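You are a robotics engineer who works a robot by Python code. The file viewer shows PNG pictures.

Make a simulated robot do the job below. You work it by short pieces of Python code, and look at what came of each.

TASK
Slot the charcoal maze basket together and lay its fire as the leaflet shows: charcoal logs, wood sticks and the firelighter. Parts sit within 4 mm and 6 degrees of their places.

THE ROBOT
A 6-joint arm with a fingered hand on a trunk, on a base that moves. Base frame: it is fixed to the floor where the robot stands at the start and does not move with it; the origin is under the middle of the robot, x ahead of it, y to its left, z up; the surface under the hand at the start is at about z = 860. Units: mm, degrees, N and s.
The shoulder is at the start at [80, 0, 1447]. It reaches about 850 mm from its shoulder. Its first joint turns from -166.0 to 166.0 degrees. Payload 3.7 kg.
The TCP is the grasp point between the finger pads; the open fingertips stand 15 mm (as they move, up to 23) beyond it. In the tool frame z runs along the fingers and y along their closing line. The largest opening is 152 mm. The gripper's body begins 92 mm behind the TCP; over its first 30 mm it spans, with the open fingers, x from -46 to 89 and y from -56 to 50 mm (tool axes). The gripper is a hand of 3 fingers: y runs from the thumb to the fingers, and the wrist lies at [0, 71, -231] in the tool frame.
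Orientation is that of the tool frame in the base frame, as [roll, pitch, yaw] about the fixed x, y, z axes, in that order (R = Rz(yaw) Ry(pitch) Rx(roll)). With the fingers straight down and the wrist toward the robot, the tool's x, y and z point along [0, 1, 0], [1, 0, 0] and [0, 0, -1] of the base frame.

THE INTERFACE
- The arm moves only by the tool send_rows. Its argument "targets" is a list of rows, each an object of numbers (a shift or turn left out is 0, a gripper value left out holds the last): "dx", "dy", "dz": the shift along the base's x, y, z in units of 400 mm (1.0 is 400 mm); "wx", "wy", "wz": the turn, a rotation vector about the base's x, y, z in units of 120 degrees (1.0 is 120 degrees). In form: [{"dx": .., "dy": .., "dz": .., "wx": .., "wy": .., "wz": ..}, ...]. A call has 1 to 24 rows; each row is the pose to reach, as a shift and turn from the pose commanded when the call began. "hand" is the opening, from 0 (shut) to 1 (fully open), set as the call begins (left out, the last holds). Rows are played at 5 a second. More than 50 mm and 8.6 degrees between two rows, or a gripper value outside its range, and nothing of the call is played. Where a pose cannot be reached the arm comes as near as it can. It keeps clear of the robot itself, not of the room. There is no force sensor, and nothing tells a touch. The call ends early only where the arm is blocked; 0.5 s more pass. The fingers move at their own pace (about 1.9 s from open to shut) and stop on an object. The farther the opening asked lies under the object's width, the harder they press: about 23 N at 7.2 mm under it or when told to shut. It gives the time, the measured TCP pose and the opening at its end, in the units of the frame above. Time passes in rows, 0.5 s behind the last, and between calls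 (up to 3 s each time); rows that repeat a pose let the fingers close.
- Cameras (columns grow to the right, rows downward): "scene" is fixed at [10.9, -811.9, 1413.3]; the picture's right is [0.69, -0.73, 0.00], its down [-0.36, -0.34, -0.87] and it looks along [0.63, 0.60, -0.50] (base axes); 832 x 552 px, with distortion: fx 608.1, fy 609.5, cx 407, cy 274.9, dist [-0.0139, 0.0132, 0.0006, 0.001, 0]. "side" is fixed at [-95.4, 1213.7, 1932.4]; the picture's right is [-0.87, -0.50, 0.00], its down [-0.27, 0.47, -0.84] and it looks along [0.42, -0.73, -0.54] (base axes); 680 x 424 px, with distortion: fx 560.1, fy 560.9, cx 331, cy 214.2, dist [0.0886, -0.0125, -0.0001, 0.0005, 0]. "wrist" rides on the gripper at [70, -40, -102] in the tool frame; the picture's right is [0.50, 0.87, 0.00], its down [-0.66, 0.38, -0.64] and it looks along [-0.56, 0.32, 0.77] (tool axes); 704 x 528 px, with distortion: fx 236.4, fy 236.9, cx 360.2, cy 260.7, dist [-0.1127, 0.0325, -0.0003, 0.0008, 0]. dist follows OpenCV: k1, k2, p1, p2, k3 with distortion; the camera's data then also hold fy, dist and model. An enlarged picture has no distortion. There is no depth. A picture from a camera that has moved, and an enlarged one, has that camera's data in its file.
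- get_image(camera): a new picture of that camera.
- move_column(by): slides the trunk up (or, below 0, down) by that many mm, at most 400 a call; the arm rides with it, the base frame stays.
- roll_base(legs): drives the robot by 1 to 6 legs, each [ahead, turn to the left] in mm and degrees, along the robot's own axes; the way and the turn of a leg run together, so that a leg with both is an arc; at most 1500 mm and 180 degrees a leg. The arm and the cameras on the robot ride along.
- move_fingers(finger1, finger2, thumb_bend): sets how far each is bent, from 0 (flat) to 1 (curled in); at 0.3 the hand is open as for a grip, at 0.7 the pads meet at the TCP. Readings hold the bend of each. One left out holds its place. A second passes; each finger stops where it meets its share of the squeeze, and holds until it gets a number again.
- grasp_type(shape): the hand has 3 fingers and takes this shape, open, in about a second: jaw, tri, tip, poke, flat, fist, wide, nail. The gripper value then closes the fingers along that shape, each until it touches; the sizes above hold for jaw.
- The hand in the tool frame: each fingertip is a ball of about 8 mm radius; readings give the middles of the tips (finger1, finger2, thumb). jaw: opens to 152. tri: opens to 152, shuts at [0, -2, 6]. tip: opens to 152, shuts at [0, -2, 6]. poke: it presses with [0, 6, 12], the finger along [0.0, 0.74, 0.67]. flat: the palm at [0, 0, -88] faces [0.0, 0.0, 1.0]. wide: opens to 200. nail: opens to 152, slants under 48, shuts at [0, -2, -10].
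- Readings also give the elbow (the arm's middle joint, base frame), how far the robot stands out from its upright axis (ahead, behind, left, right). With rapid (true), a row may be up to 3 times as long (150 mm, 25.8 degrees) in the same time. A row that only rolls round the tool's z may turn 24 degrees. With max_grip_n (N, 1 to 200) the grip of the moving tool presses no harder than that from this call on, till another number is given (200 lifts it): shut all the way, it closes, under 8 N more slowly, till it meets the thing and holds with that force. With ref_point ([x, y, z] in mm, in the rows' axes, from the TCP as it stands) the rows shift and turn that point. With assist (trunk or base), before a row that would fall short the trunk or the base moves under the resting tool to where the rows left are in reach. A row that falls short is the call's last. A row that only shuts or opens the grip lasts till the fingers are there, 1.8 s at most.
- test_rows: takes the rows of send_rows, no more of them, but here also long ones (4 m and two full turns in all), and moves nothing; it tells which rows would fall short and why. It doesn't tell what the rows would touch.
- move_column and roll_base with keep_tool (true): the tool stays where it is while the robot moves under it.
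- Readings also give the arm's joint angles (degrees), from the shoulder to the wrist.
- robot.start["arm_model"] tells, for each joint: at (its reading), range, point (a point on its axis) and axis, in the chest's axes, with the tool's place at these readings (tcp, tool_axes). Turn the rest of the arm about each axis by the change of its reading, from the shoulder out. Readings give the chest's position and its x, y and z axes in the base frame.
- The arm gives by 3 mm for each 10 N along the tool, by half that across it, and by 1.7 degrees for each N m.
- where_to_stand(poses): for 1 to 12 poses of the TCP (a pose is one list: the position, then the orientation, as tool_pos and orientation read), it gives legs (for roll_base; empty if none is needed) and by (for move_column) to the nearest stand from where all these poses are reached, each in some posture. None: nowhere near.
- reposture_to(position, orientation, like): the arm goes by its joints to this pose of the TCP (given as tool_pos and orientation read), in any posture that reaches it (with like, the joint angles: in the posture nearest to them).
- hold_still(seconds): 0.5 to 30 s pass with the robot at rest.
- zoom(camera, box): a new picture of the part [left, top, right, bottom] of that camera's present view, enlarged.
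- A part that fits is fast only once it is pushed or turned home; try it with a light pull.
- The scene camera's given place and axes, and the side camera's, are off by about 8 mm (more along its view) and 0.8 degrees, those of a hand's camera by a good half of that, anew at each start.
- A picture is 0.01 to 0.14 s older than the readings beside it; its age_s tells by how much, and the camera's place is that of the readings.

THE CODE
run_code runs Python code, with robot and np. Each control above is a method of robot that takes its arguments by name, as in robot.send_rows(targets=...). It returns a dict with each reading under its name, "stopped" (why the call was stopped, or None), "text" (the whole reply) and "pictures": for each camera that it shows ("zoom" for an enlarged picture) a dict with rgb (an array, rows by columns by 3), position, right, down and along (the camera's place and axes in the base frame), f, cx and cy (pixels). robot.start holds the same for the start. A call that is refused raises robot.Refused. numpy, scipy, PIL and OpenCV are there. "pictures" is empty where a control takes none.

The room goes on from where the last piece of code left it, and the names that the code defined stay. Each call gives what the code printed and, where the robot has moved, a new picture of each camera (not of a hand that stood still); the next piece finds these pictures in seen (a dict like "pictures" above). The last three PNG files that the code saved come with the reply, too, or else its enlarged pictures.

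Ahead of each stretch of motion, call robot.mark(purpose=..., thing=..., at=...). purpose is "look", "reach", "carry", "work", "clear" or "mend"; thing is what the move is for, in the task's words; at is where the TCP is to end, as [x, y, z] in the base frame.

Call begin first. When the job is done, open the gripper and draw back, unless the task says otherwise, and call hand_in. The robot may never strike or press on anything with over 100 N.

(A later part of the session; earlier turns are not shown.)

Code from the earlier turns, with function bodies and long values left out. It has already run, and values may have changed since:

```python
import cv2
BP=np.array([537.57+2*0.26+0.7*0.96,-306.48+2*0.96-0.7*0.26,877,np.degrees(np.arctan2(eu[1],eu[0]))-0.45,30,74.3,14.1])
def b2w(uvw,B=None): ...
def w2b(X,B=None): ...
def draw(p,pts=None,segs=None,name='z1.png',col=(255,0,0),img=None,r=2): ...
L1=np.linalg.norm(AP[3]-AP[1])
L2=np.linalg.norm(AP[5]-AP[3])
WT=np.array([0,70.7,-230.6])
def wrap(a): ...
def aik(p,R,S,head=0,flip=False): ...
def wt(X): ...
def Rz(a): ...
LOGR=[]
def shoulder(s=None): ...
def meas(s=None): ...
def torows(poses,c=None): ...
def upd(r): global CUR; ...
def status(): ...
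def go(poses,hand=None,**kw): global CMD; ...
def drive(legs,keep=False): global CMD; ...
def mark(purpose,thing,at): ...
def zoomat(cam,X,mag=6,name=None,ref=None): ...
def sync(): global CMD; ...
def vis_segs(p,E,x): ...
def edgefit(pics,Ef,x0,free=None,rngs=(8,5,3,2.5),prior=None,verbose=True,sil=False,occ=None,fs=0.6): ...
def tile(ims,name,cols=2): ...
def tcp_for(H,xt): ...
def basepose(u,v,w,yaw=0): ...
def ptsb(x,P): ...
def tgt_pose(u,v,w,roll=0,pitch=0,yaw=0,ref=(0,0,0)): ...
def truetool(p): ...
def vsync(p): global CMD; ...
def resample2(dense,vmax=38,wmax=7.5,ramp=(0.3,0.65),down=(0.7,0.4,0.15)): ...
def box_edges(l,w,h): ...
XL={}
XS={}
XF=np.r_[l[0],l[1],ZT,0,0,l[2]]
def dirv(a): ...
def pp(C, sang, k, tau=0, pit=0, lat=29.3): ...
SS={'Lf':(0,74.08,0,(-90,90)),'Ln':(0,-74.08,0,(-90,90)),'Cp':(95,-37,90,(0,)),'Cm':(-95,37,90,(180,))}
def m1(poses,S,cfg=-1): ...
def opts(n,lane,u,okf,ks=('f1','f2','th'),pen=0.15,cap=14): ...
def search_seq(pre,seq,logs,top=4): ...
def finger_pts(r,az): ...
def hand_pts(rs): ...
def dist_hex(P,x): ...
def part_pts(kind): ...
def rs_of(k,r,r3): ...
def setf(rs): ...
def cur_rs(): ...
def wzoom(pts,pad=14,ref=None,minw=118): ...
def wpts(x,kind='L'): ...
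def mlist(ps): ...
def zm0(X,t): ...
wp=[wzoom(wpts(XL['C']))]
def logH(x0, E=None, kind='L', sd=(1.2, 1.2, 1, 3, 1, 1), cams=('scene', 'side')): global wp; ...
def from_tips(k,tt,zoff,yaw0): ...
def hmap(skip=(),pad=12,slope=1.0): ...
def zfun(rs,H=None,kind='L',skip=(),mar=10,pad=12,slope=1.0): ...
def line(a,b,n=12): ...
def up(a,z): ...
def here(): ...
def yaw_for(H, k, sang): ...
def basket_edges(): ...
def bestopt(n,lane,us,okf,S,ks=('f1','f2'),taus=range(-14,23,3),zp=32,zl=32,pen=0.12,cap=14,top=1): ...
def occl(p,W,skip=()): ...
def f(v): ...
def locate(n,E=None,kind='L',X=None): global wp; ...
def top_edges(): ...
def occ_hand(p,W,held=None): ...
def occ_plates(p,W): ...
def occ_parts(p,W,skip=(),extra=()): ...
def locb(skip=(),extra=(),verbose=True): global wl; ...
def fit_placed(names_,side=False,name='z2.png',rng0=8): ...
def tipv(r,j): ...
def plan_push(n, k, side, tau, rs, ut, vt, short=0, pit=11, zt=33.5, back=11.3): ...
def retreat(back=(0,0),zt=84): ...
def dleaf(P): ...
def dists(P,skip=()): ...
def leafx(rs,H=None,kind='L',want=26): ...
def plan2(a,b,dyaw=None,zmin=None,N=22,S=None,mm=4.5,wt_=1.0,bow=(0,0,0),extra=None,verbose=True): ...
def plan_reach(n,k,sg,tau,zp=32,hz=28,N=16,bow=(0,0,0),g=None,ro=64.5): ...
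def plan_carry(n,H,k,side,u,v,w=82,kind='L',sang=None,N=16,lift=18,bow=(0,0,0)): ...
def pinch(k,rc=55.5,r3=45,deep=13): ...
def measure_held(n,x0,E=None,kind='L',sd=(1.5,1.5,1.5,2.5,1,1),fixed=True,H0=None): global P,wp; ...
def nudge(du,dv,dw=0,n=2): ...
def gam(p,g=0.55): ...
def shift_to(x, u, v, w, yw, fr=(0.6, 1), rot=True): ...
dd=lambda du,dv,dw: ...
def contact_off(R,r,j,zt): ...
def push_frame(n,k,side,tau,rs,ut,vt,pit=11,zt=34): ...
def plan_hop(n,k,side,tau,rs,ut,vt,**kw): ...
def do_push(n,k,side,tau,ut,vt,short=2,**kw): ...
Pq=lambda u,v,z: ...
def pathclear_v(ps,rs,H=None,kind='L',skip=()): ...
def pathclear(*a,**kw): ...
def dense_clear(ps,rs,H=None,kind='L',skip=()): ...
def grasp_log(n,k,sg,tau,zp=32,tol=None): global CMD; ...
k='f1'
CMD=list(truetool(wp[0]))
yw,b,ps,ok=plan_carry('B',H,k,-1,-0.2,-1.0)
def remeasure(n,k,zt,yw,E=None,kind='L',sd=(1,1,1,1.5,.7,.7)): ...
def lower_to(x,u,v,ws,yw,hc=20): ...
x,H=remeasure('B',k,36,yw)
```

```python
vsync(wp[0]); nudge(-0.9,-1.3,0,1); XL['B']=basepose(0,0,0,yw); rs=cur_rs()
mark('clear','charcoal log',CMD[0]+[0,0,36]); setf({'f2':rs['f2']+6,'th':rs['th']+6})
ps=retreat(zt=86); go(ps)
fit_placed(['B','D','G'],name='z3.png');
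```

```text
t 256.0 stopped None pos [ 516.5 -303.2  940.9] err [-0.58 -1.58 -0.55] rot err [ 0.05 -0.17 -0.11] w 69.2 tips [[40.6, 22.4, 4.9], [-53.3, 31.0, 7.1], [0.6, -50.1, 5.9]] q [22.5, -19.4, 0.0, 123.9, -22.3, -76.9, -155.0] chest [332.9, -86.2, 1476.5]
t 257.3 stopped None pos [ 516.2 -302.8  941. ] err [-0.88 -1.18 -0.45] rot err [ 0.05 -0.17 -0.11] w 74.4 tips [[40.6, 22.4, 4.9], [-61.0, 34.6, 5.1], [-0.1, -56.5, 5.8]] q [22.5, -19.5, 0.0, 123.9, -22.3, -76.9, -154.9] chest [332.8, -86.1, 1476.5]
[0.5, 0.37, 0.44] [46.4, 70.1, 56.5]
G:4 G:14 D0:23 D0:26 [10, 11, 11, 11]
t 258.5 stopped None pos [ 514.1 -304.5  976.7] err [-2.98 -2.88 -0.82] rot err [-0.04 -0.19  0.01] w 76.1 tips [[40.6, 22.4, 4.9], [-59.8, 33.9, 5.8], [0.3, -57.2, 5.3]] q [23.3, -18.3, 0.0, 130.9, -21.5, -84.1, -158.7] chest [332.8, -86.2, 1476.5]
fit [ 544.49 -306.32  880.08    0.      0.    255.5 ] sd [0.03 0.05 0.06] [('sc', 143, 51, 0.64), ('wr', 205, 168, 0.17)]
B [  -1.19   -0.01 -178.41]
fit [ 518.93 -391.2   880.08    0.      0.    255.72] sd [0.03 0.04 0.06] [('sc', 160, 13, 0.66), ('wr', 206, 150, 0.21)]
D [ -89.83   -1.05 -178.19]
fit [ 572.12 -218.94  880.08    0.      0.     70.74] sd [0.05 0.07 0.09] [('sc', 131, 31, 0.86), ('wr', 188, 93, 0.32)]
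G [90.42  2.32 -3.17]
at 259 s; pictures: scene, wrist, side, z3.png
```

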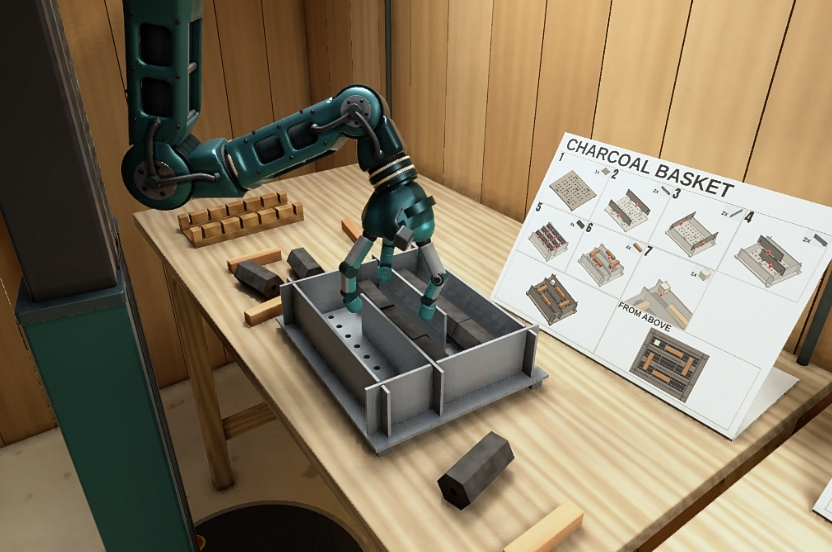

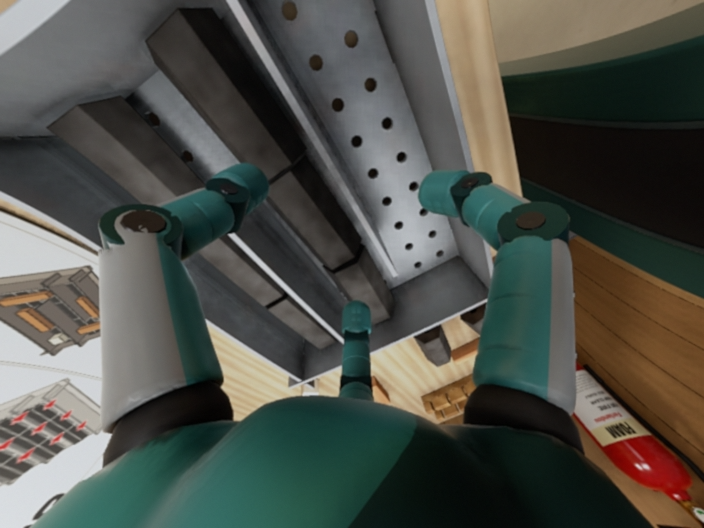

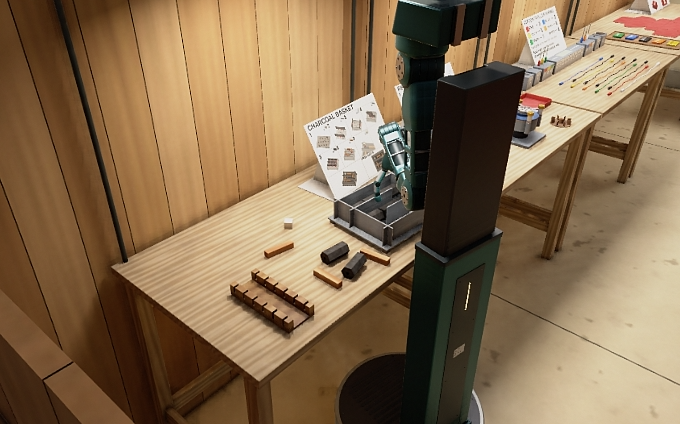

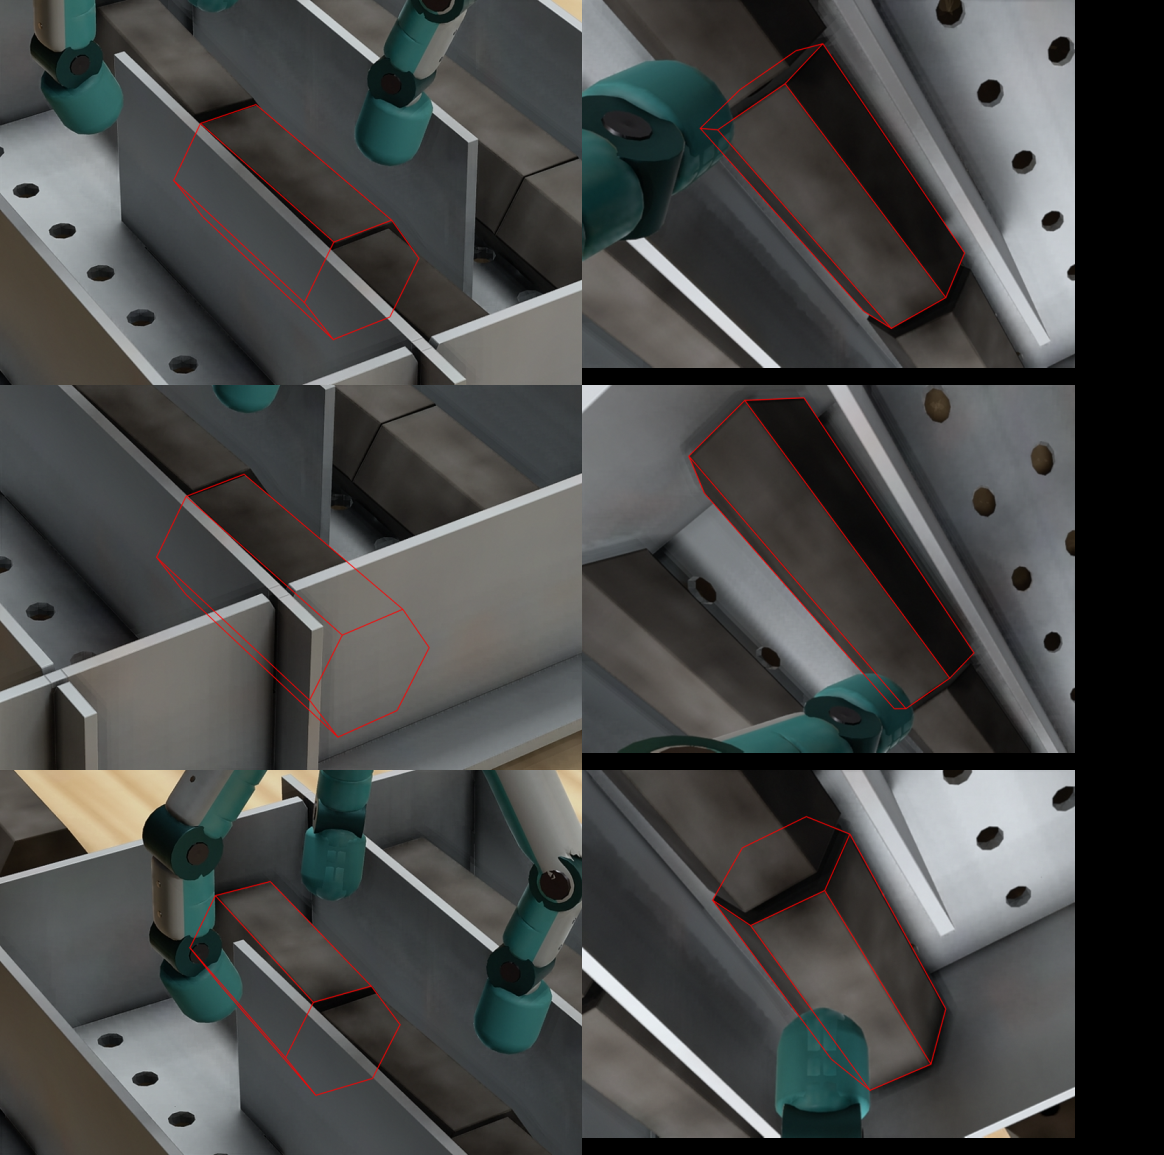

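```python
ims=[]
for n in 'abcd':
    Pq=[zoomat('scene',XS[n][:3]+[0,0,11]),zoomat('side',XS[n][:3]+[0,0,11])]
    oc=lambda p,W:occ_plates(p,W)|occ_parts(p,W,(n,))
    x0=np.r_[XS[n],100,22,22]; xx=edgefit(Pq,lambda y:box_edges(*y[6:9]),x0,free=[0,1,5,6,7,8],rngs=(6,4,2.5),occ=oc); print(n,xx-x0)
    ims+=[cv2.resize(draw(p,None,vis_segs(p,box_edges(*xx[6:9]),xx),name=None),None,fx=.6,fy=.6,interpolation=cv2.INTER_AREA) for p in Pq]
Pq=[zoomat('scene',XF[:3]+[0,0,14]),zoomat('side',XF[:3]+[0,0,14])]; x0=np.r_[XF,28,28,28]
xx=edgefit(Pq,lambda y:box_edges(*y[6:9]),x0,free=[0,1,5,6,7,8],rngs=(6,4,2.5),occ=lambda p,W:occ_plates(p,W)); print(xx-x0)
ims+=[cv2.resize(draw(p,None,vis_segs(p,box_edges(*xx[6:9]),xx),name=None),None,fx=.6,fy=.6,interpolation=cv2.INTER_AREA) for p in Pq]
tile(ims[:8],'z1.png',cols=4); tile(ims[8:],'z2.png')
```

```text
fit [484.58 -72.41 860.08   0.     0.   175.52  98.15  22.57  20.69] sd [0.21 0.12 0.24 0.43 0.18 0.09] [('sc', 141, 77, 0.39), ('si', 75, 46, 0.34)]
a [ 0.12  0.52  0.    0.    0.   -0.16 -1.85  0.57 -1.31]
fit [561.17  92.38 860.08   0.     0.   167.37  98.89  21.27  21.23] sd [0.09 0.09 0.16 0.18 0.18 0.07] [('sc', 117, 84, 0.26), ('si', 78, 52, 0.29)]
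b [ 0.13  0.44  0.    0.    0.   -0.66 -1.11 -0.73 -0.77]
fit [770.57  41.42 860.08   0.     0.    66.96  98.46  22.19  20.1 ] sd [0.16 0.2  0.16 0.46 0.22 0.18] [('sc', 84, 38, 0.7), ('si', 73, 63, 0.39)]
c [ 0.47 -0.8   0.    0.    0.   -0.24 -1.54  0.19 -1.9 ]
fit [ 407.57 -630.5   860.08    0.      0.     -9.69   98.89   20.9    20.88] sd [0.13 0.04 0.06 0.18 0.06 0.13] [('sc', 126, 124, 0.19), ('si', 66, 0, None)]
d [ 0.54  0.24  0.    0.    0.    0.19 -1.11 -1.1  -1.12]
fit [822.17 -91.89 860.08   0.     0.   116.18  26.45  27.45  26.36] sd [0.19 0.21 0.77 0.38 0.38 0.28] [('sc', 63, 11, 0.48), ('si', 36, 27, 0.38)]
[-0.18  0.48  0.    0.    0.   -0.69 -1.55 -0.55 -1.64]
at 259 s; pictures: z1.png, z2.png
```

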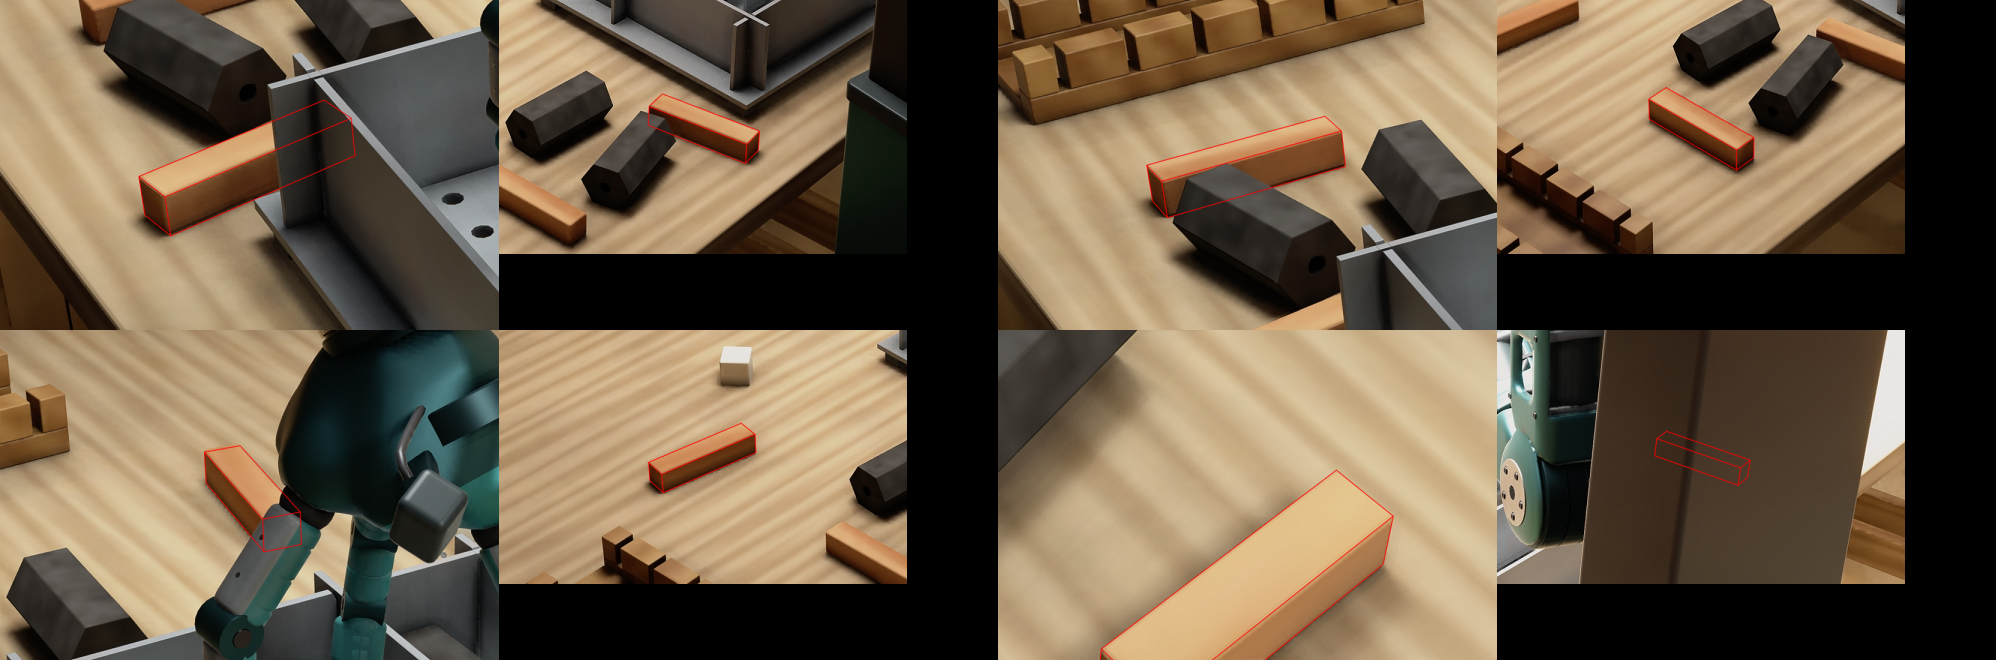

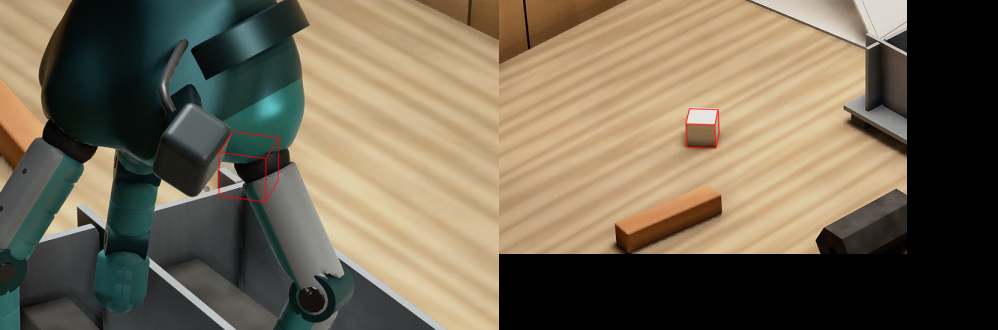

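```python
EST=[(a_+[0,0,.4],b_+[0,0,.4],n1,n2) for a_,b_,n1,n2 in box_edges(99.0,21.1,20.8)]; EFL=[(a_+[0,0,.4],b_+[0,0,.4],n1,n2) for a_,b_,n1,n2 in box_edges(27,27,26.8)]
for n in 'abcd':
    Pq=[zoomat('scene',XS[n][:3]+[0,0,11])]+([zoomat('side',XS[n][:3]+[0,0,11])] if n!='d' else [])
    XS[n]=edgefit(Pq,lambda y:EST,XS[n],free=[0,1,5],rngs=(4,2.5),occ=lambda p,W:occ_plates(p,W)|occ_parts(p,W,(n,))|occ_hand(p,W),verbose=False)
print({n:(wt(XS[n][:3]).round(1).tolist(),round(wrap(XS[n][5]+12),1)) for n in XS})
S,hd=shoulder()
def opt_all(S,pickf,placef,sgs,sides,taus,ks=('f1','f2','th'),pen=0.12,cap=14,clr=None):
    c=[]
    for k_ in ks:
        for tau_ in taus:
            A_={sg:m1(pickf(k_,sg,tau_),S) for sg in sgs}
            if max(A_.values())<0: continue
            B_={sd_:m1(placef(k_,sd_,tau_),S) for sd_ in sides}
            c+=[(round(min(A_[sg],B_[sd_],cap)-pen*abs(tau_)-(0.5 if k_=='th' else 0),1),k_,sg,sd_,tau_,int(A_[sg]),int(B_[sd_])) for sg in sgs for sd_ in sides]
    c.sort(reverse=True)
    for o in c[:25]:
        if clr is None or clr(*o[1:5]): return o
    return (-9,)
def logopt(n,us,S,zp=32,zl=32,skip=()):
    pf=lambda k_,sg,t:[pp(XL[n][:3]+[0,0,zp+z],XL[n][5]+sg,k_,t) for z in (0,40)]
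    return opt_all(S,pf,lambda k_,sd_,t:[pp(b2w([u,-74.08,z]),BP[3]+90,k_,t) for u in us for z in (zl,112)],(90,-90),(-1,),range(-10,17,2),clr=lambda k_,sg,sd_,t:pathclear_v(pf(k_,sg,t)[:1],rs_of(k_,64.5,64.5),skip=(n,)+skip)[0][1]>=4)
def stickopt(n,s,S,skip=('A','H','I')):
    u,v,_,sides=SS[s]; pf=lambda k_,sg,t:[pp(XS[n][:3]+[0,0,15+z],XS[n][5]+sg,k_,t,lat=32.7) for z in (0,50)]
    return opt_all(S,pf,lambda k_,sd_,t:[pp(b2w([u,v,z]),BP[3]+sd_,k_,t,lat=32.7) for z in (55,97)],(90,-90),sides,range(0,23,2),clr=lambda k_,sg,sd_,t:pathclear_v(pf(k_,sg,t)[:1],rs_of(k_,72,72),skip=(n,)+skip)[0][1]>=3)
def flopt(S): return opt_all(S,lambda k_,sg,t:[pp(XF[:3]+[0,0,22+z],XF[5]+sg,k_,t,lat=11) for z in (0,50)],lambda k_,sd_,t:[pp(b2w([100,74,z]),BP[3]+sd_,k_,t,lat=11) for z in (62,104)],(0,90,180,270),(-90,90),range(-6,17,2))
for d in (150,175,200):
    S2=S-d*dirv(hd); print('\nback',d,wt(S2))
    for n in 'AHI': print(n,[logopt(n,us,S2,zp,zl,skip=('I',) if n=='H' else ()) for us,zp,zl in (((63,),32,32),((-63,-14),32,32),((0,),36,50))])
    for n in 'abcd': print(n,[stickopt(n,s,S2) for s in SS])
    print('FL',flopt(S2))
```

```text
{'a': ([96.0, 30.2], np.float64(-172.4)), 'b': ([136.7, 207.0], np.float64(179.4)), 'c': ([351.6, 201.3], np.float64(78.8)), 'd': ([136.5, -532.1], np.float64(2.4))}

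back 150 [-118.37   -2.3 ]
A [(13.1, 'f1', -90, -1, 0, 15, 13), (10.1, 'f1', -90, -1, 0, 15, 10), (14.0, 'f1', -90, -1, 0, 16, 16)]
H [(8.5, 'f1', -90, -1, -4, 8, 10), (9.0, 'f1', -90, -1, -6, 9, 9), (9.4, 'f1', -90, -1, -10, 11, 10)]
I [(10.9, 'f1', 90, -1, -2, 11, 11), (10.1, 'f1', 90, -1, 0, 10, 10), (11.9, 'f1', 90, -1, -6, 12, 12)]
a [(7.6, 'f2', -90, -90, 0, 8, 7), (1.4, 'f2', -90, -90, 6, 7, 2), (8.5, 'f2', -90, 0, 0, 8, 19), (-6.5, 'f2', -90, 180, 0, 8, -6)]
b [(11.4, 'f2', -90, -90, 22, 24, 14), (11.0, 'f2', -90, -90, 22, 24, 13), (14.0, 'f2', -90, 0, 0, 18, 19), (-6.5, 'f2', -90, 180, 0, 18, -6)]
c [(-15.6, 'th', -90, 90, 18, 15, -12), (-30.7, 'th', -90, 90, 0, 1, -30), (-50.5, 'th', 90, 0, 0, -50, -50), (11.6, 'th', -90, 180, 16, 14, 34)]
d [(-9,), (-9,), (-9,), (-9,)]
FL (8.2, 'f1', 90, 90, -6, 8, 29)

back 175 [-142.95    2.27]
A [(7.4, 'f1', -90, -1, 0, 7, 17), (7.4, 'f1', -90, -1, 0, 7, 12), (10.6, 'f1', -90, -1, -2, 10, 19)]
H [(11.8, 'f1', -90, -1, -6, 12, 13), (11.8, 'f1', -90, -1, -6, 12, 12), (12.7, 'f1', -90, -1, -10, 13, 14)]
I [(13.8, 'f1', 90, -1, -2, 14, 15), (12.6, 'f1', 90, -1, 0, 13, 12), (13.5, 'f1', 90, -1, -2, 13, 19)]
a [(10.6, 'f2', -90, -90, 4, 11, 11), (1.8, 'f2', -90, -90, 6, 10, 2), (11.9, 'f2', -90, 0, 0, 11, 19), (-8.7, 'f2', -90, 180, 6, 10, -8)]
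b [(12.0, 'f2', -90, -90, 16, 30, 13), (10.5, 'f2', -90, -90, 22, 27, 13), (14.0, 'f2', -90, 0, 0, 21, 19), (-8.7, 'f2', -90, 180, 6, 24, -8)]
c [(-13.4, 'th', -90, 90, 12, 4, -11), (-34.5, 'th', -90, 90, 8, 1, -33), (-51.5, 'th', 90, 0, 8, -50, -50), (6.4, 'th', -90, 180, 22, 9, 35)]
d [(-9,), (-9,), (-9,), (-9,)]
FL (-9,)

back 200 [-167.52    6.85]
A [(-38.2, 'th', 90, -1, 2, 4, -37), (-31.5, 'th', 90, -1, 2, 4, -30), (2.3, 'f1', -90, -1, -2, 2, 23)]
H [(13.5, 'f1', -90, -1, -4, 14, 18), (13.5, 'f1', -90, -1, -4, 14, 15), (13.3, 'f1', -90, -1, -6, 14, 20)]
I [(14.0, 'f1', 90, -1, 0, 15, 21), (14.0, 'f1', 90, -1, 0, 15, 14), (14.0, 'f1', 90, -1, 0, 15, 24)]
a [(6.7, 'f2', -90, -90, 6, 14, 7), (2.6, 'f2', -90, -90, 6, 14, 3), (14.0, 'f2', -90, 0, 0, 15, 19), (-18.6, 'f2', -90, 180, 6, 14, -17)]
b [(12.8, 'f2', -90, -90, 10, 29, 15), (10.5, 'f2', -90, -90, 22, 30, 13), (14.0, 'f2', -90, 0, 0, 24, 19), (-18.6, 'f2', -90, 180, 6, 26, -17)]
c [(-36.9, 'th', -90, 90, 18, 0, -34), (-36.5, 'th', -90, 90, 18, 0, -33), (-52.7, 'th', 90, 0, 18, -50, -50), (-0.7, 'th', -90, 180, 22, 2, 25)]
d [(-9,), (-9,), (-9,), (-9,)]
FL (-9,)
at 259 s; pictures: 1040_zoom.png, 1041_zoom.png, 1042_zoom.png
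```

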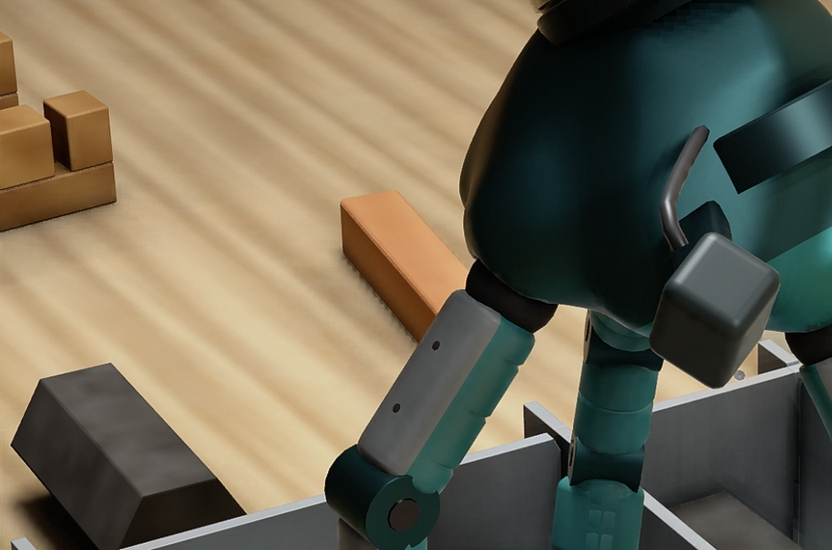

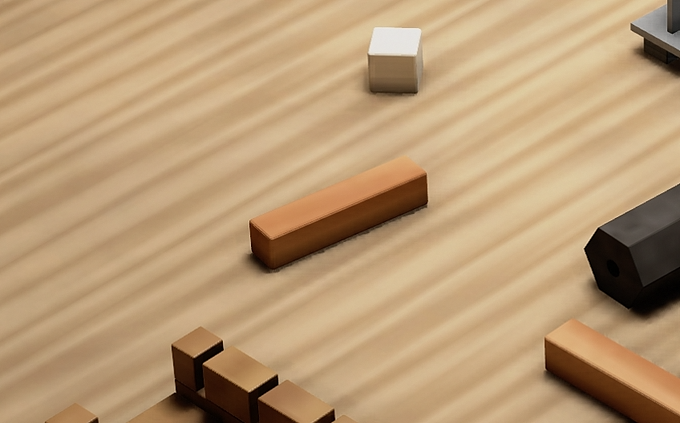

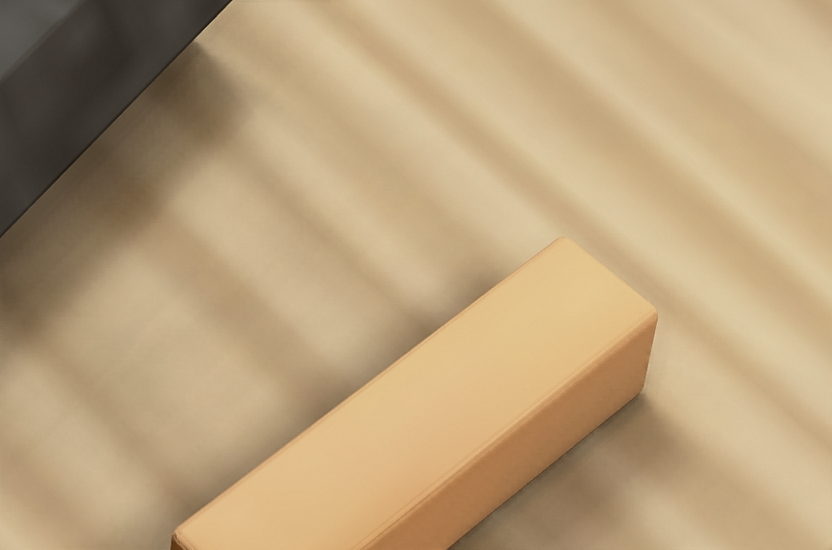

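```python
for d,dz in ((150,-40),(150,-70),(160,-60),(150,-100)):
    S2=S-d*dirv(hd)+[0,0,dz]; print('\nback',d,dz,wt(S2))
    print([logopt(n,us,S2,zp,zl,skip=('I',) if n=='H' else ())[0] for n in 'AHI' for us,zp,zl in (((63,),32,32),((-63,-14),32,32),((0,),36,50))])
    for n in 'abcd': print(n,[stickopt(n,s,S2) for s in SS])
    print('FL',flopt(S2))
```

```text
back 150 -40 [-118.37   -2.3 ]
[9.6, 7.9, 13.3, 3.9, 4.6, 4.0, 5.2, 7.1, 7.1]
a [(1.5, 'f2', -90, -90, 6, 6, 2), (-5.0, 'f2', -90, -90, 6, 6, -4), (8.5, 'f2', -90, 0, 0, 8, 16), (-18.2, 'f2', -90, 180, 0, 8, -18)]
b [(5.7, 'f2', -90, -90, 22, 24, 8), (3.1, 'f2', -90, -90, 22, 24, 5), (13.5, 'f2', -90, 0, 4, 13, 15), (-18.2, 'f2', -90, 180, 0, 12, -18)]
c [(5.9, 'f1', 90, 90, 0, 5, 25), (5.9, 'f1', 90, 90, 0, 5, 13), (-35.3, 'f1', 90, 0, 0, 5, -35), (13.3, 'th', -90, 180, 2, 15, 25)]
d [(-20.5, 'th', -90, 90, 22, 6, -17), (-43.9, 'th', -90, 90, 16, 1, -41), (-52.4, 'th', 90, 0, 16, -50, -50), (2.9, 'th', -90, 180, 22, 6, 31)]
FL (13.8, 'f1', 90, 90, -2, 16, 19)

back 150 -70 [-118.37   -2.3 ]
[4.7, 6.3, 8.5, -0.6, 0.3, -0.3, 0.3, 3.1, 2.3]
a [(-2.7, 'f2', -90, -90, 6, 7, -1), (-9.6, 'f2', -90, -90, 6, 7, -8), (8.9, 'f2', -90, 0, 0, 8, 12), (-24.8, 'f2', -90, 180, 0, 8, -24)]
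b [(1.0, 'f2', -90, -90, 22, 19, 3), (-3.0, 'f2', -90, -90, 22, 19, 0), (10.3, 'f2', -90, 0, 16, 15, 12), (-24.8, 'f2', -90, 180, 0, 7, -24)]
c [(8.7, 'f1', 90, 90, 0, 8, 20), (8.6, 'f1', 90, 90, 0, 8, 8), (-39.7, 'f1', 90, 0, 0, 8, -39), (13.5, 'th', -90, 180, 0, 21, 19)]
d [(-32.7, 'th', -90, 90, 22, 14, -29), (-44.7, 'th', -90, 90, 8, 1, -43), (-51.5, 'th', 90, 0, 8, -50, -50), (10.9, 'th', -90, 180, 22, 14, 27)]
FL (13.8, 'f1', 90, 90, -2, 24, 14)

back 160 -60 [-128.2    -0.47]
[7.4, 7.7, 11.6, 2.0, 2.9, 2.3, 3.4, 6.3, 5.2]
a [(-0.3, 'f2', -90, -90, 6, 8, 0), (-7.8, 'f2', -90, -90, 6, 8, -7), (10.0, 'f2', -90, 0, 0, 10, 15), (-20.1, 'f2', -90, 180, 0, 10, -20)]
b [(3.2, 'f2', -90, -90, 22, 22, 5), (-1.0, 'f2', -90, -90, 22, 22, 1), (12.6, 'f2', -90, 0, 8, 13, 13), (-20.1, 'f2', -90, 180, 0, 10, -20)]
c [(8.2, 'f1', 90, 90, 0, 8, 22), (8.2, 'f1', 90, 90, 0, 8, 11), (-37.6, 'f1', 90, 0, 0, 8, -37), (13.5, 'th', -90, 180, 0, 15, 22)]
d [(-22.5, 'th', -90, 90, 22, 9, -19), (-44.8, 'th', -90, 90, 12, 0, -42), (-51.9, 'th', 90, 0, 12, -50, -50), (6.0, 'th', -90, 180, 22, 9, 29)]
FL (14.0, 'f1', 90, 90, 0, 15, 15)

back 150 -100 [-118.37   -2.3 ]
[-0.3, 4.2, 3.8, -53.3, -45.3, -46.7, -53.3, -46.5, -47.7]
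a [(-6.6, 'f2', -90, -90, 6, 3, -5), (-13.9, 'f2', -90, -90, 6, 3, -13), (5.4, 'f2', -90, 0, 0, 5, 7), (-30.5, 'f2', -90, 180, 0, 5, -30)]
b [(-3.6, 'f2', -90, -90, 22, 13, -1), (-9.0, 'f2', -90, -90, 22, 13, -6), (5.9, 'f2', -90, 0, 14, 8, 7), (-30.5, 'f2', -90, 180, 0, 2, -30)]
c [(4.1, 'f1', 90, 90, 0, 4, 14), (4.1, 'f1', 90, 90, 0, 4, 4), (-43.3, 'f1', 90, 0, 0, 4, -43), (13.5, 'th', -90, 180, 0, 28, 15)]
d [(-40.0, 'th', -90, 90, 22, 22, -36), (-46.4, 'th', -90, 90, 4, 2, -45), (-51.0, 'th', 90, 0, 4, -50, -50), (11.8, 'th', -90, 180, 14, 15, 21)]
FL (11.3, 'f1', 90, 90, -6, 25, 12)
at 259 s; pictures: none, as the robot has not moved
```

```python
vsync(wl[0]); k='f1'; dB=152
g=pp(XL['I'][:3]+[0,0,32],XL['I'][5]+90,k,-2); pre=(g[0]+dB*dirv(hd)+[0,0,42],g[1]); rs=rs_of(k,64.5,64.5)
D=plan2(here(),pre,zmin=zfun(rs,mar=12),N=14,extra=leafx(rs)); ps=resample2(D); pc=dense_clear(ps,rs); print(pc,mlist(ps))
ride=pathclear([(pre[0]-s*dirv(hd),pre[1]) for s in np.linspace(0,dB,9)],rs); print(ride)
assert '-' not in ' '.join(pc)+ride
mark('reach','charcoal log',g[0]+[0,0,42]); go(ps,hand=(64.5-8)/76); drive([[-dB,0]])
```

```text
plan dyaw 14 max tilt 9.8 min margin 6.8 len 294 nfev 8 cost 1.9
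['D0:23', 'D0:23', 'D0:23', 'Ep:24', 'D0:28', 'D0:26', 'D0:17', 'D0:14', 'D0:28', 'H:26', 'H:22'] [10, 9, 7, 6, 7, 8, 9, 9, 10, 10, 11]
H:22 I:23 I:22 I:22 I:22 H:28 H:28 I:26 I:29
t 259.6 stopped None pos [ 537.6 -254.6  989. ] err [ -87.64 -207.1    49.94] rot err [  1.51   9.34 -10.8 ] w 108.8 tips [[55.9, 31.2, 6.1], [-57.3, 33.5, 5.8], [0.3, -64.9, 6.3]] q [7.4, -22.2, 0.0, 136.1, -26.5, -88.4, -146.8] chest [332.7, -86.3, 1476.5]
t 261.1 stopped None pos [ 399.6 -197.6  986.9] err [0. 0. 0.] rot err [0. 0. 0.] w 108.8 tips [[55.9, 31.2, 6.1], [-57.3, 33.5, 5.8], [0.3, -64.9, 6.3]] q [7.8, -22.0, 0.0, 136.1, -26.0, -88.6, -147.1] chest [197.4, -30.8, 1477.5]
[193.9, -31.9, -22.8] shoulder (n,t) [-114.9    -3.93]
at 261 s; pictures: scene, wrist, side
```

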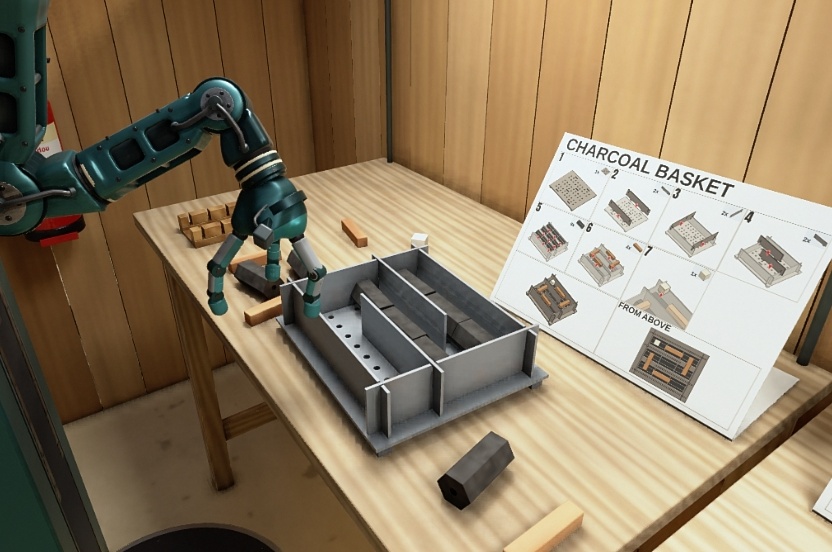

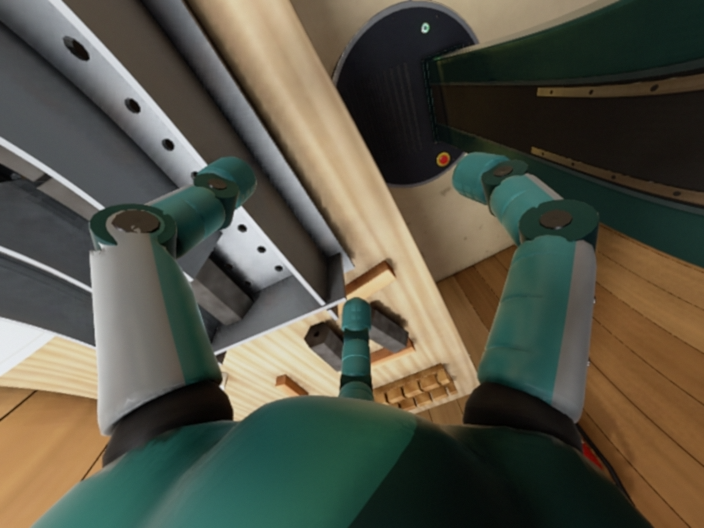

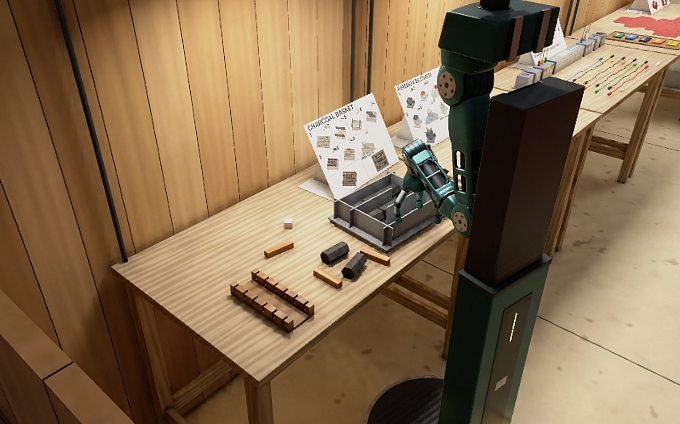

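```python
print(LOGR[-2]['text'][:1500])
def go(poses,hand=None,**kw):
    global CMD
    n=len(poses); k_=int(np.ceil(n/24)); sz=int(np.ceil(n/k_))
    for i in range(0,n,sz):
        ps=poses[i:i+sz]; a=dict(targets=torows(ps),**kw)
        tx=robot.test_rows(targets=a['targets'])['text'] if len(ps)>5 else 'every row is in reach'
        if 'every row is in reach' not in tx: raise RuntimeError(tx[:600])
        if hand is not None and i==0: a['hand']=float(hand)
        r=upd(robot.send_rows(**a)); CMD=[ps[-1][0].copy(),ps[-1][1].copy()]
        if r['stopped'] or np.linalg.norm(meas()[0]-CMD[0])>10:
            status(); CMD=list(meas()); raise RuntimeError(r['text'][:600])
    status(); return True
S2=shoulder()[0]
for n in 'AHI': print(n,[logopt(n,us,S2,zp,zl,skip=('I',) if n=='H' else ()) for us,zp,zl in (((63,),32,32),((-63,-14),32,32),((0,),36,50))])
```

```text
time: 259.6
tool_pos: [537.6, -254.6, 989.0]
orientation: [175.7, -6.1, -160.4]
width: 108.8
shape: jaw
bend: [0.4, 0.4, 0.42]
fingertips: [[55.9, 31.2, 6.1], [-57.3, 33.5, 5.8], [0.3, -64.9, 6.3]]
joint angles: [7.4, -22.2, 0.0, 136.1, -26.5, -88.4, -146.8]
elbow: [321.7, -67.4, 1148.2]
out of reach, approached as far as the arm can: row 3 (row 3: the arm would meet the robot's body; short by 15.0 mm and 1.0 degrees)
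joints allow a turn about the tool's z of: [40.0, 0.0]
trunk travel left (down, up): [-838.0, 2.0]
robot x, y, heading: [333.6, -84.4, -22.7]
stands out: [324.0, 268.0, 304.0, 304.0]
chest position: [332.7, -86.3, 1476.5]
chest axes: [[0.9235, -0.3835, 0.0], [0.3835, 0.9235, 0.0001], [0.0, -0.0001, 1.0]]
A [(13.7, 'f1', -90, -1, 2, 14, 13), (9.9, 'f1', -90, -1, 0, 16, 9), (14.0, 'f1', -90, -1, 0, 17, 16)]
H [(8.1, 'f1', -90, -1, -4, 8, 9), (8.7, 'f1', -90, -1, -6, 9, 9), (8.8, 'f1', -90, -1, -8, 9, 11)]
I [(10.4, 'f1', 90, -1, -2, 10, 11), (9.6, 'f1', 90, -1, 0, 9, 9), (11.3, 'f1', 90, -1, -6, 12, 12)]
at 261 s; pictures: none, as the robot has not moved
```

```python
def margs(p,R,S,hd):
    q,_=aik(p,R,S,hd); W=np.asarray(p)+R@WT
    return np.array([q[5]+115,172-abs(q[6]),(L1+L2-np.linalg.norm(W-S))/2.0,147-q[3],164-abs(q[0]),q[1]+24+6*np.clip((abs(q[0])-12)/25,0,1)]),q
sync(); k='f1'
g,ps,ok=plan_reach('I',k,90,-2)
print(robot.test_rows(targets=torows(ps+[g]))['text'][:300])
if ok:
    mark('reach','charcoal log',g[0]); go(ps)
    x,H=grasp_log('I',k,90,-2,zp=31.5); CMD=list(truetool(wp[0]))
    yw,b,ps,ok=plan_carry('I',H,k,-1,64,-74.08)
    print(pathclear([up(b,-z) for z in range(0,83,10)],cur_rs(),None,skip=('I',)),mlist([up(b,-82)]))
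```

```text
plan dyaw 11 max tilt 8.0 min margin 1.5 len 266 nfev 10 cost 2.0
10 [3, 6, 9, 11, 13, 12, 12, 12, 12, 12, 16]
Snea:21 Snea:21 Snea:26 Snea:37 Ep:18 Ep:16 Snea:26 I:23 I:17 I:16 I:6
every row is in reach
fingertips at the last pose, as now bent (base frame): [[418.0, 11.0, 890.0], [515.0, 68.0, 894.0], [515.0, -44.0, 894.0]]
t 263.5 stopped None pos [480.5  10.9 927.5] err [-4.37  0.11  2.44] rot err [-0.05 -0.11 -0.12] w 108.8 tips [[55.9, 31.2, 6.1], [-57.3, 33.5, 5.8], [0.3, -64.9, 6.3]] q [-60.4, -13.8, 0.0, 115.6, -42.1, -102.6, -91.0] chest [193.7, -30.2, 1477.4]
fit [516.75  10.59 859.41  -2.69  -0.04  90.22] sd [0.16 0.07 0.21 0.23 0.09 0.08] [('wr', 160, 134, 0.16)]
seen-known [ 2.39 -0.31 -0.67 -2.69 -0.04  0.02] true-CMD [-6.21  1.33  3.31]
t 264.6 stopped None pos [487.8   9.5 895. ] err [ 2.23 -1.29 -1.58] rot err [-0.1  -0.02  0.16] w 108.8 tips [[55.9, 31.2, 6.1], [-57.3, 33.5, 5.8], [0.3, -64.9, 6.3]] q [-58.8, -13.0, 0.0, 108.0, -41.3, -96.2, -87.9] chest [193.5, -30.2, 1477.4]
t 265.7 stopped None pos [488.    9.6 895.2] err [ 2.43 -1.19 -1.38] rot err [-0.1  -0.02  0.16] w 76.2 tips [[39.7, 23.2, 5.3], [-46.3, 26.7, 6.8], [0.5, -59.3, 5.8]] q [-58.9, -13.0, 0.0, 108.0, -41.3, -96.2, -87.9] chest [193.5, -30.1, 1477.4]
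[0.5, 0.46, 0.44] [46.0, 53.4, 59.3]
fit [514.9    8.51 859.64   0.43  -0.69  92.4 ] sd [0.15 0.09 0.11 0.24 0.11 0.09] [('wr', 174, 132, 0.26)]
tips in log [[5.0, 70.8, 28.6], [48.6, -3.4, 29.7], [-49.2, -2.6, 32.3]] moved [ 0.54 -2.38 -0.44  0.43 -0.69  2.18]
plan dyaw -18 max tilt 2.8 min margin 7.2 len 264 nfev 13 cost 1.5
0 11 [17, 15, 12, 9, 8, 10, 9, 7, 7, 8, 8]
tabl:0 tabl:8 a:21 a:29 Snea:22 Snea:15 Ep:19 Ep:19 Ep:16 Ep:18 Snea:25
Ep:39 Ep:30 Ep:22 Ep:16 Ep:12 Ep:9 Ep:7 Ep:6 Ep:5 [6]
at 266 s; pictures: scene, wrist, side, z2.png
```

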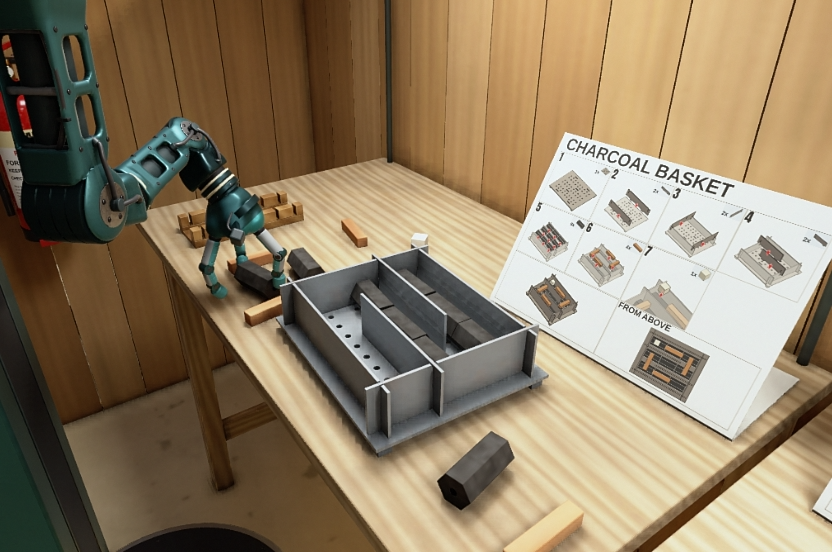

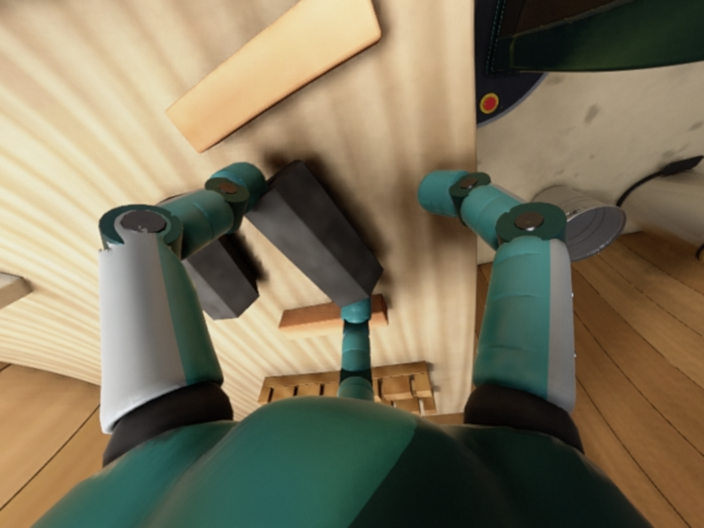

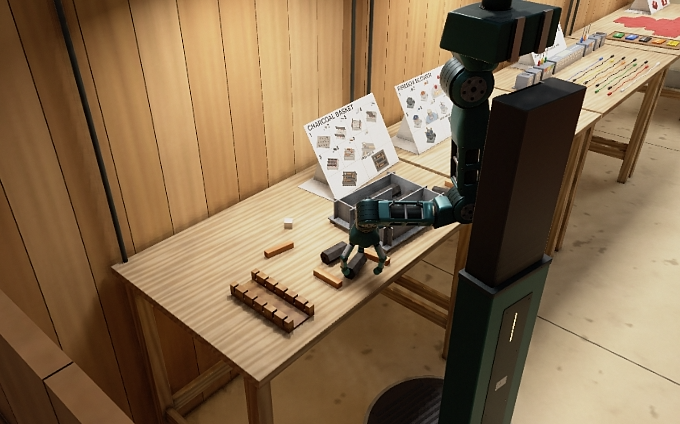

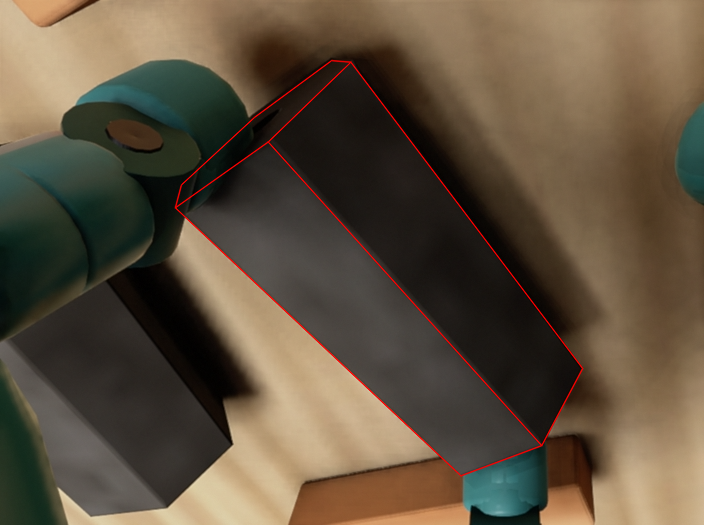

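```python
assert ok
mark('carry','charcoal log',b[0]); go(ps); x=tgt_pose(64,-74.08,82,yaw=yw)
x,H=remeasure('I',k,31,yw); assert abs(w2b(x[:3])[2]-82)<5
mark('carry','charcoal log',tcp_for(H,tgt_pose(62,-74.08,0,yaw=yw))[0])
lower_to(x,62,-74.3,(74,56,34,16,7,4),yw); x=tgt_pose(62,-74.3,4,yaw=yw)
x,H=remeasure('I',k,31,yw)
```

```text
t 268.3 stopped None pos [ 467.  -212.3  997.6] err [-1.14  0.64 -0.46] rot err [0.77 0.16 0.15] w 75.9 tips [[39.7, 23.2, 5.3], [-46.3, 26.7, 6.8], [0.6, -57.9, 5.6]] q [1.9, -15.1, 0.0, 131.9, -31.0, -88.2, -133.1] chest [193.6, -30.2, 1477.4]
fit [ 491.68 -222.66  960.52   -4.38    0.     73.17] sd [0.12 0.09 0.15 0.18 0.11 0.08] [('wr', 172, 129, 0.17)]
scene says [0.57 0.28]
rel [ 64.55 -73.93  80.44  -4.38   0.    -0.74] centre [ 64.57 -75.46 100.38] dc [ 0.6 -0.4  1.1 -0.   0.  -0. ] true-CMD [-1.38  0.99 -1.94] tips in part [[4.1, 70.3, 33.9], [48.8, -3.2, 29.5], [-48.0, -3.1, 31.3]]
t 269.8 stopped None pos [ 466.3 -215.8  921. ] err [-2.13  0.22 -0.68] rot err [ 0.3  -0.04 -0.11] w 75.9 tips [[39.7, 23.2, 5.3], [-46.3, 26.7, 6.8], [0.6, -57.9, 5.6]] q [2.3, -17.7, 0.0, 117.0, -32.5, -72.5, -124.5] chest [193.6, -30.2, 1477.4]
fit [ 490.78 -223.97  885.15   -2.52    0.37   73.76] sd [0.29 0.09 0.18 0.27 0.13 0.1 ] [('wr', 174, 94, 0.08)]
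scene says [-0.13  0.05]
rel [ 63.05 -74.44   5.07  -2.52   0.37  -0.15] centre [ 63.18 -75.32  25.05] dc [ 1.4 -0.1 -0.2  0.  -0.1 -0. ] true-CMD [-1.73  2.49 -0.93] tips in part [[4.1, 70.4, 31.3], [48.8, -3.2, 29.7], [-47.9, -3.0, 31.5]]
at 270 s; pictures: scene, wrist, side, z1.png
```

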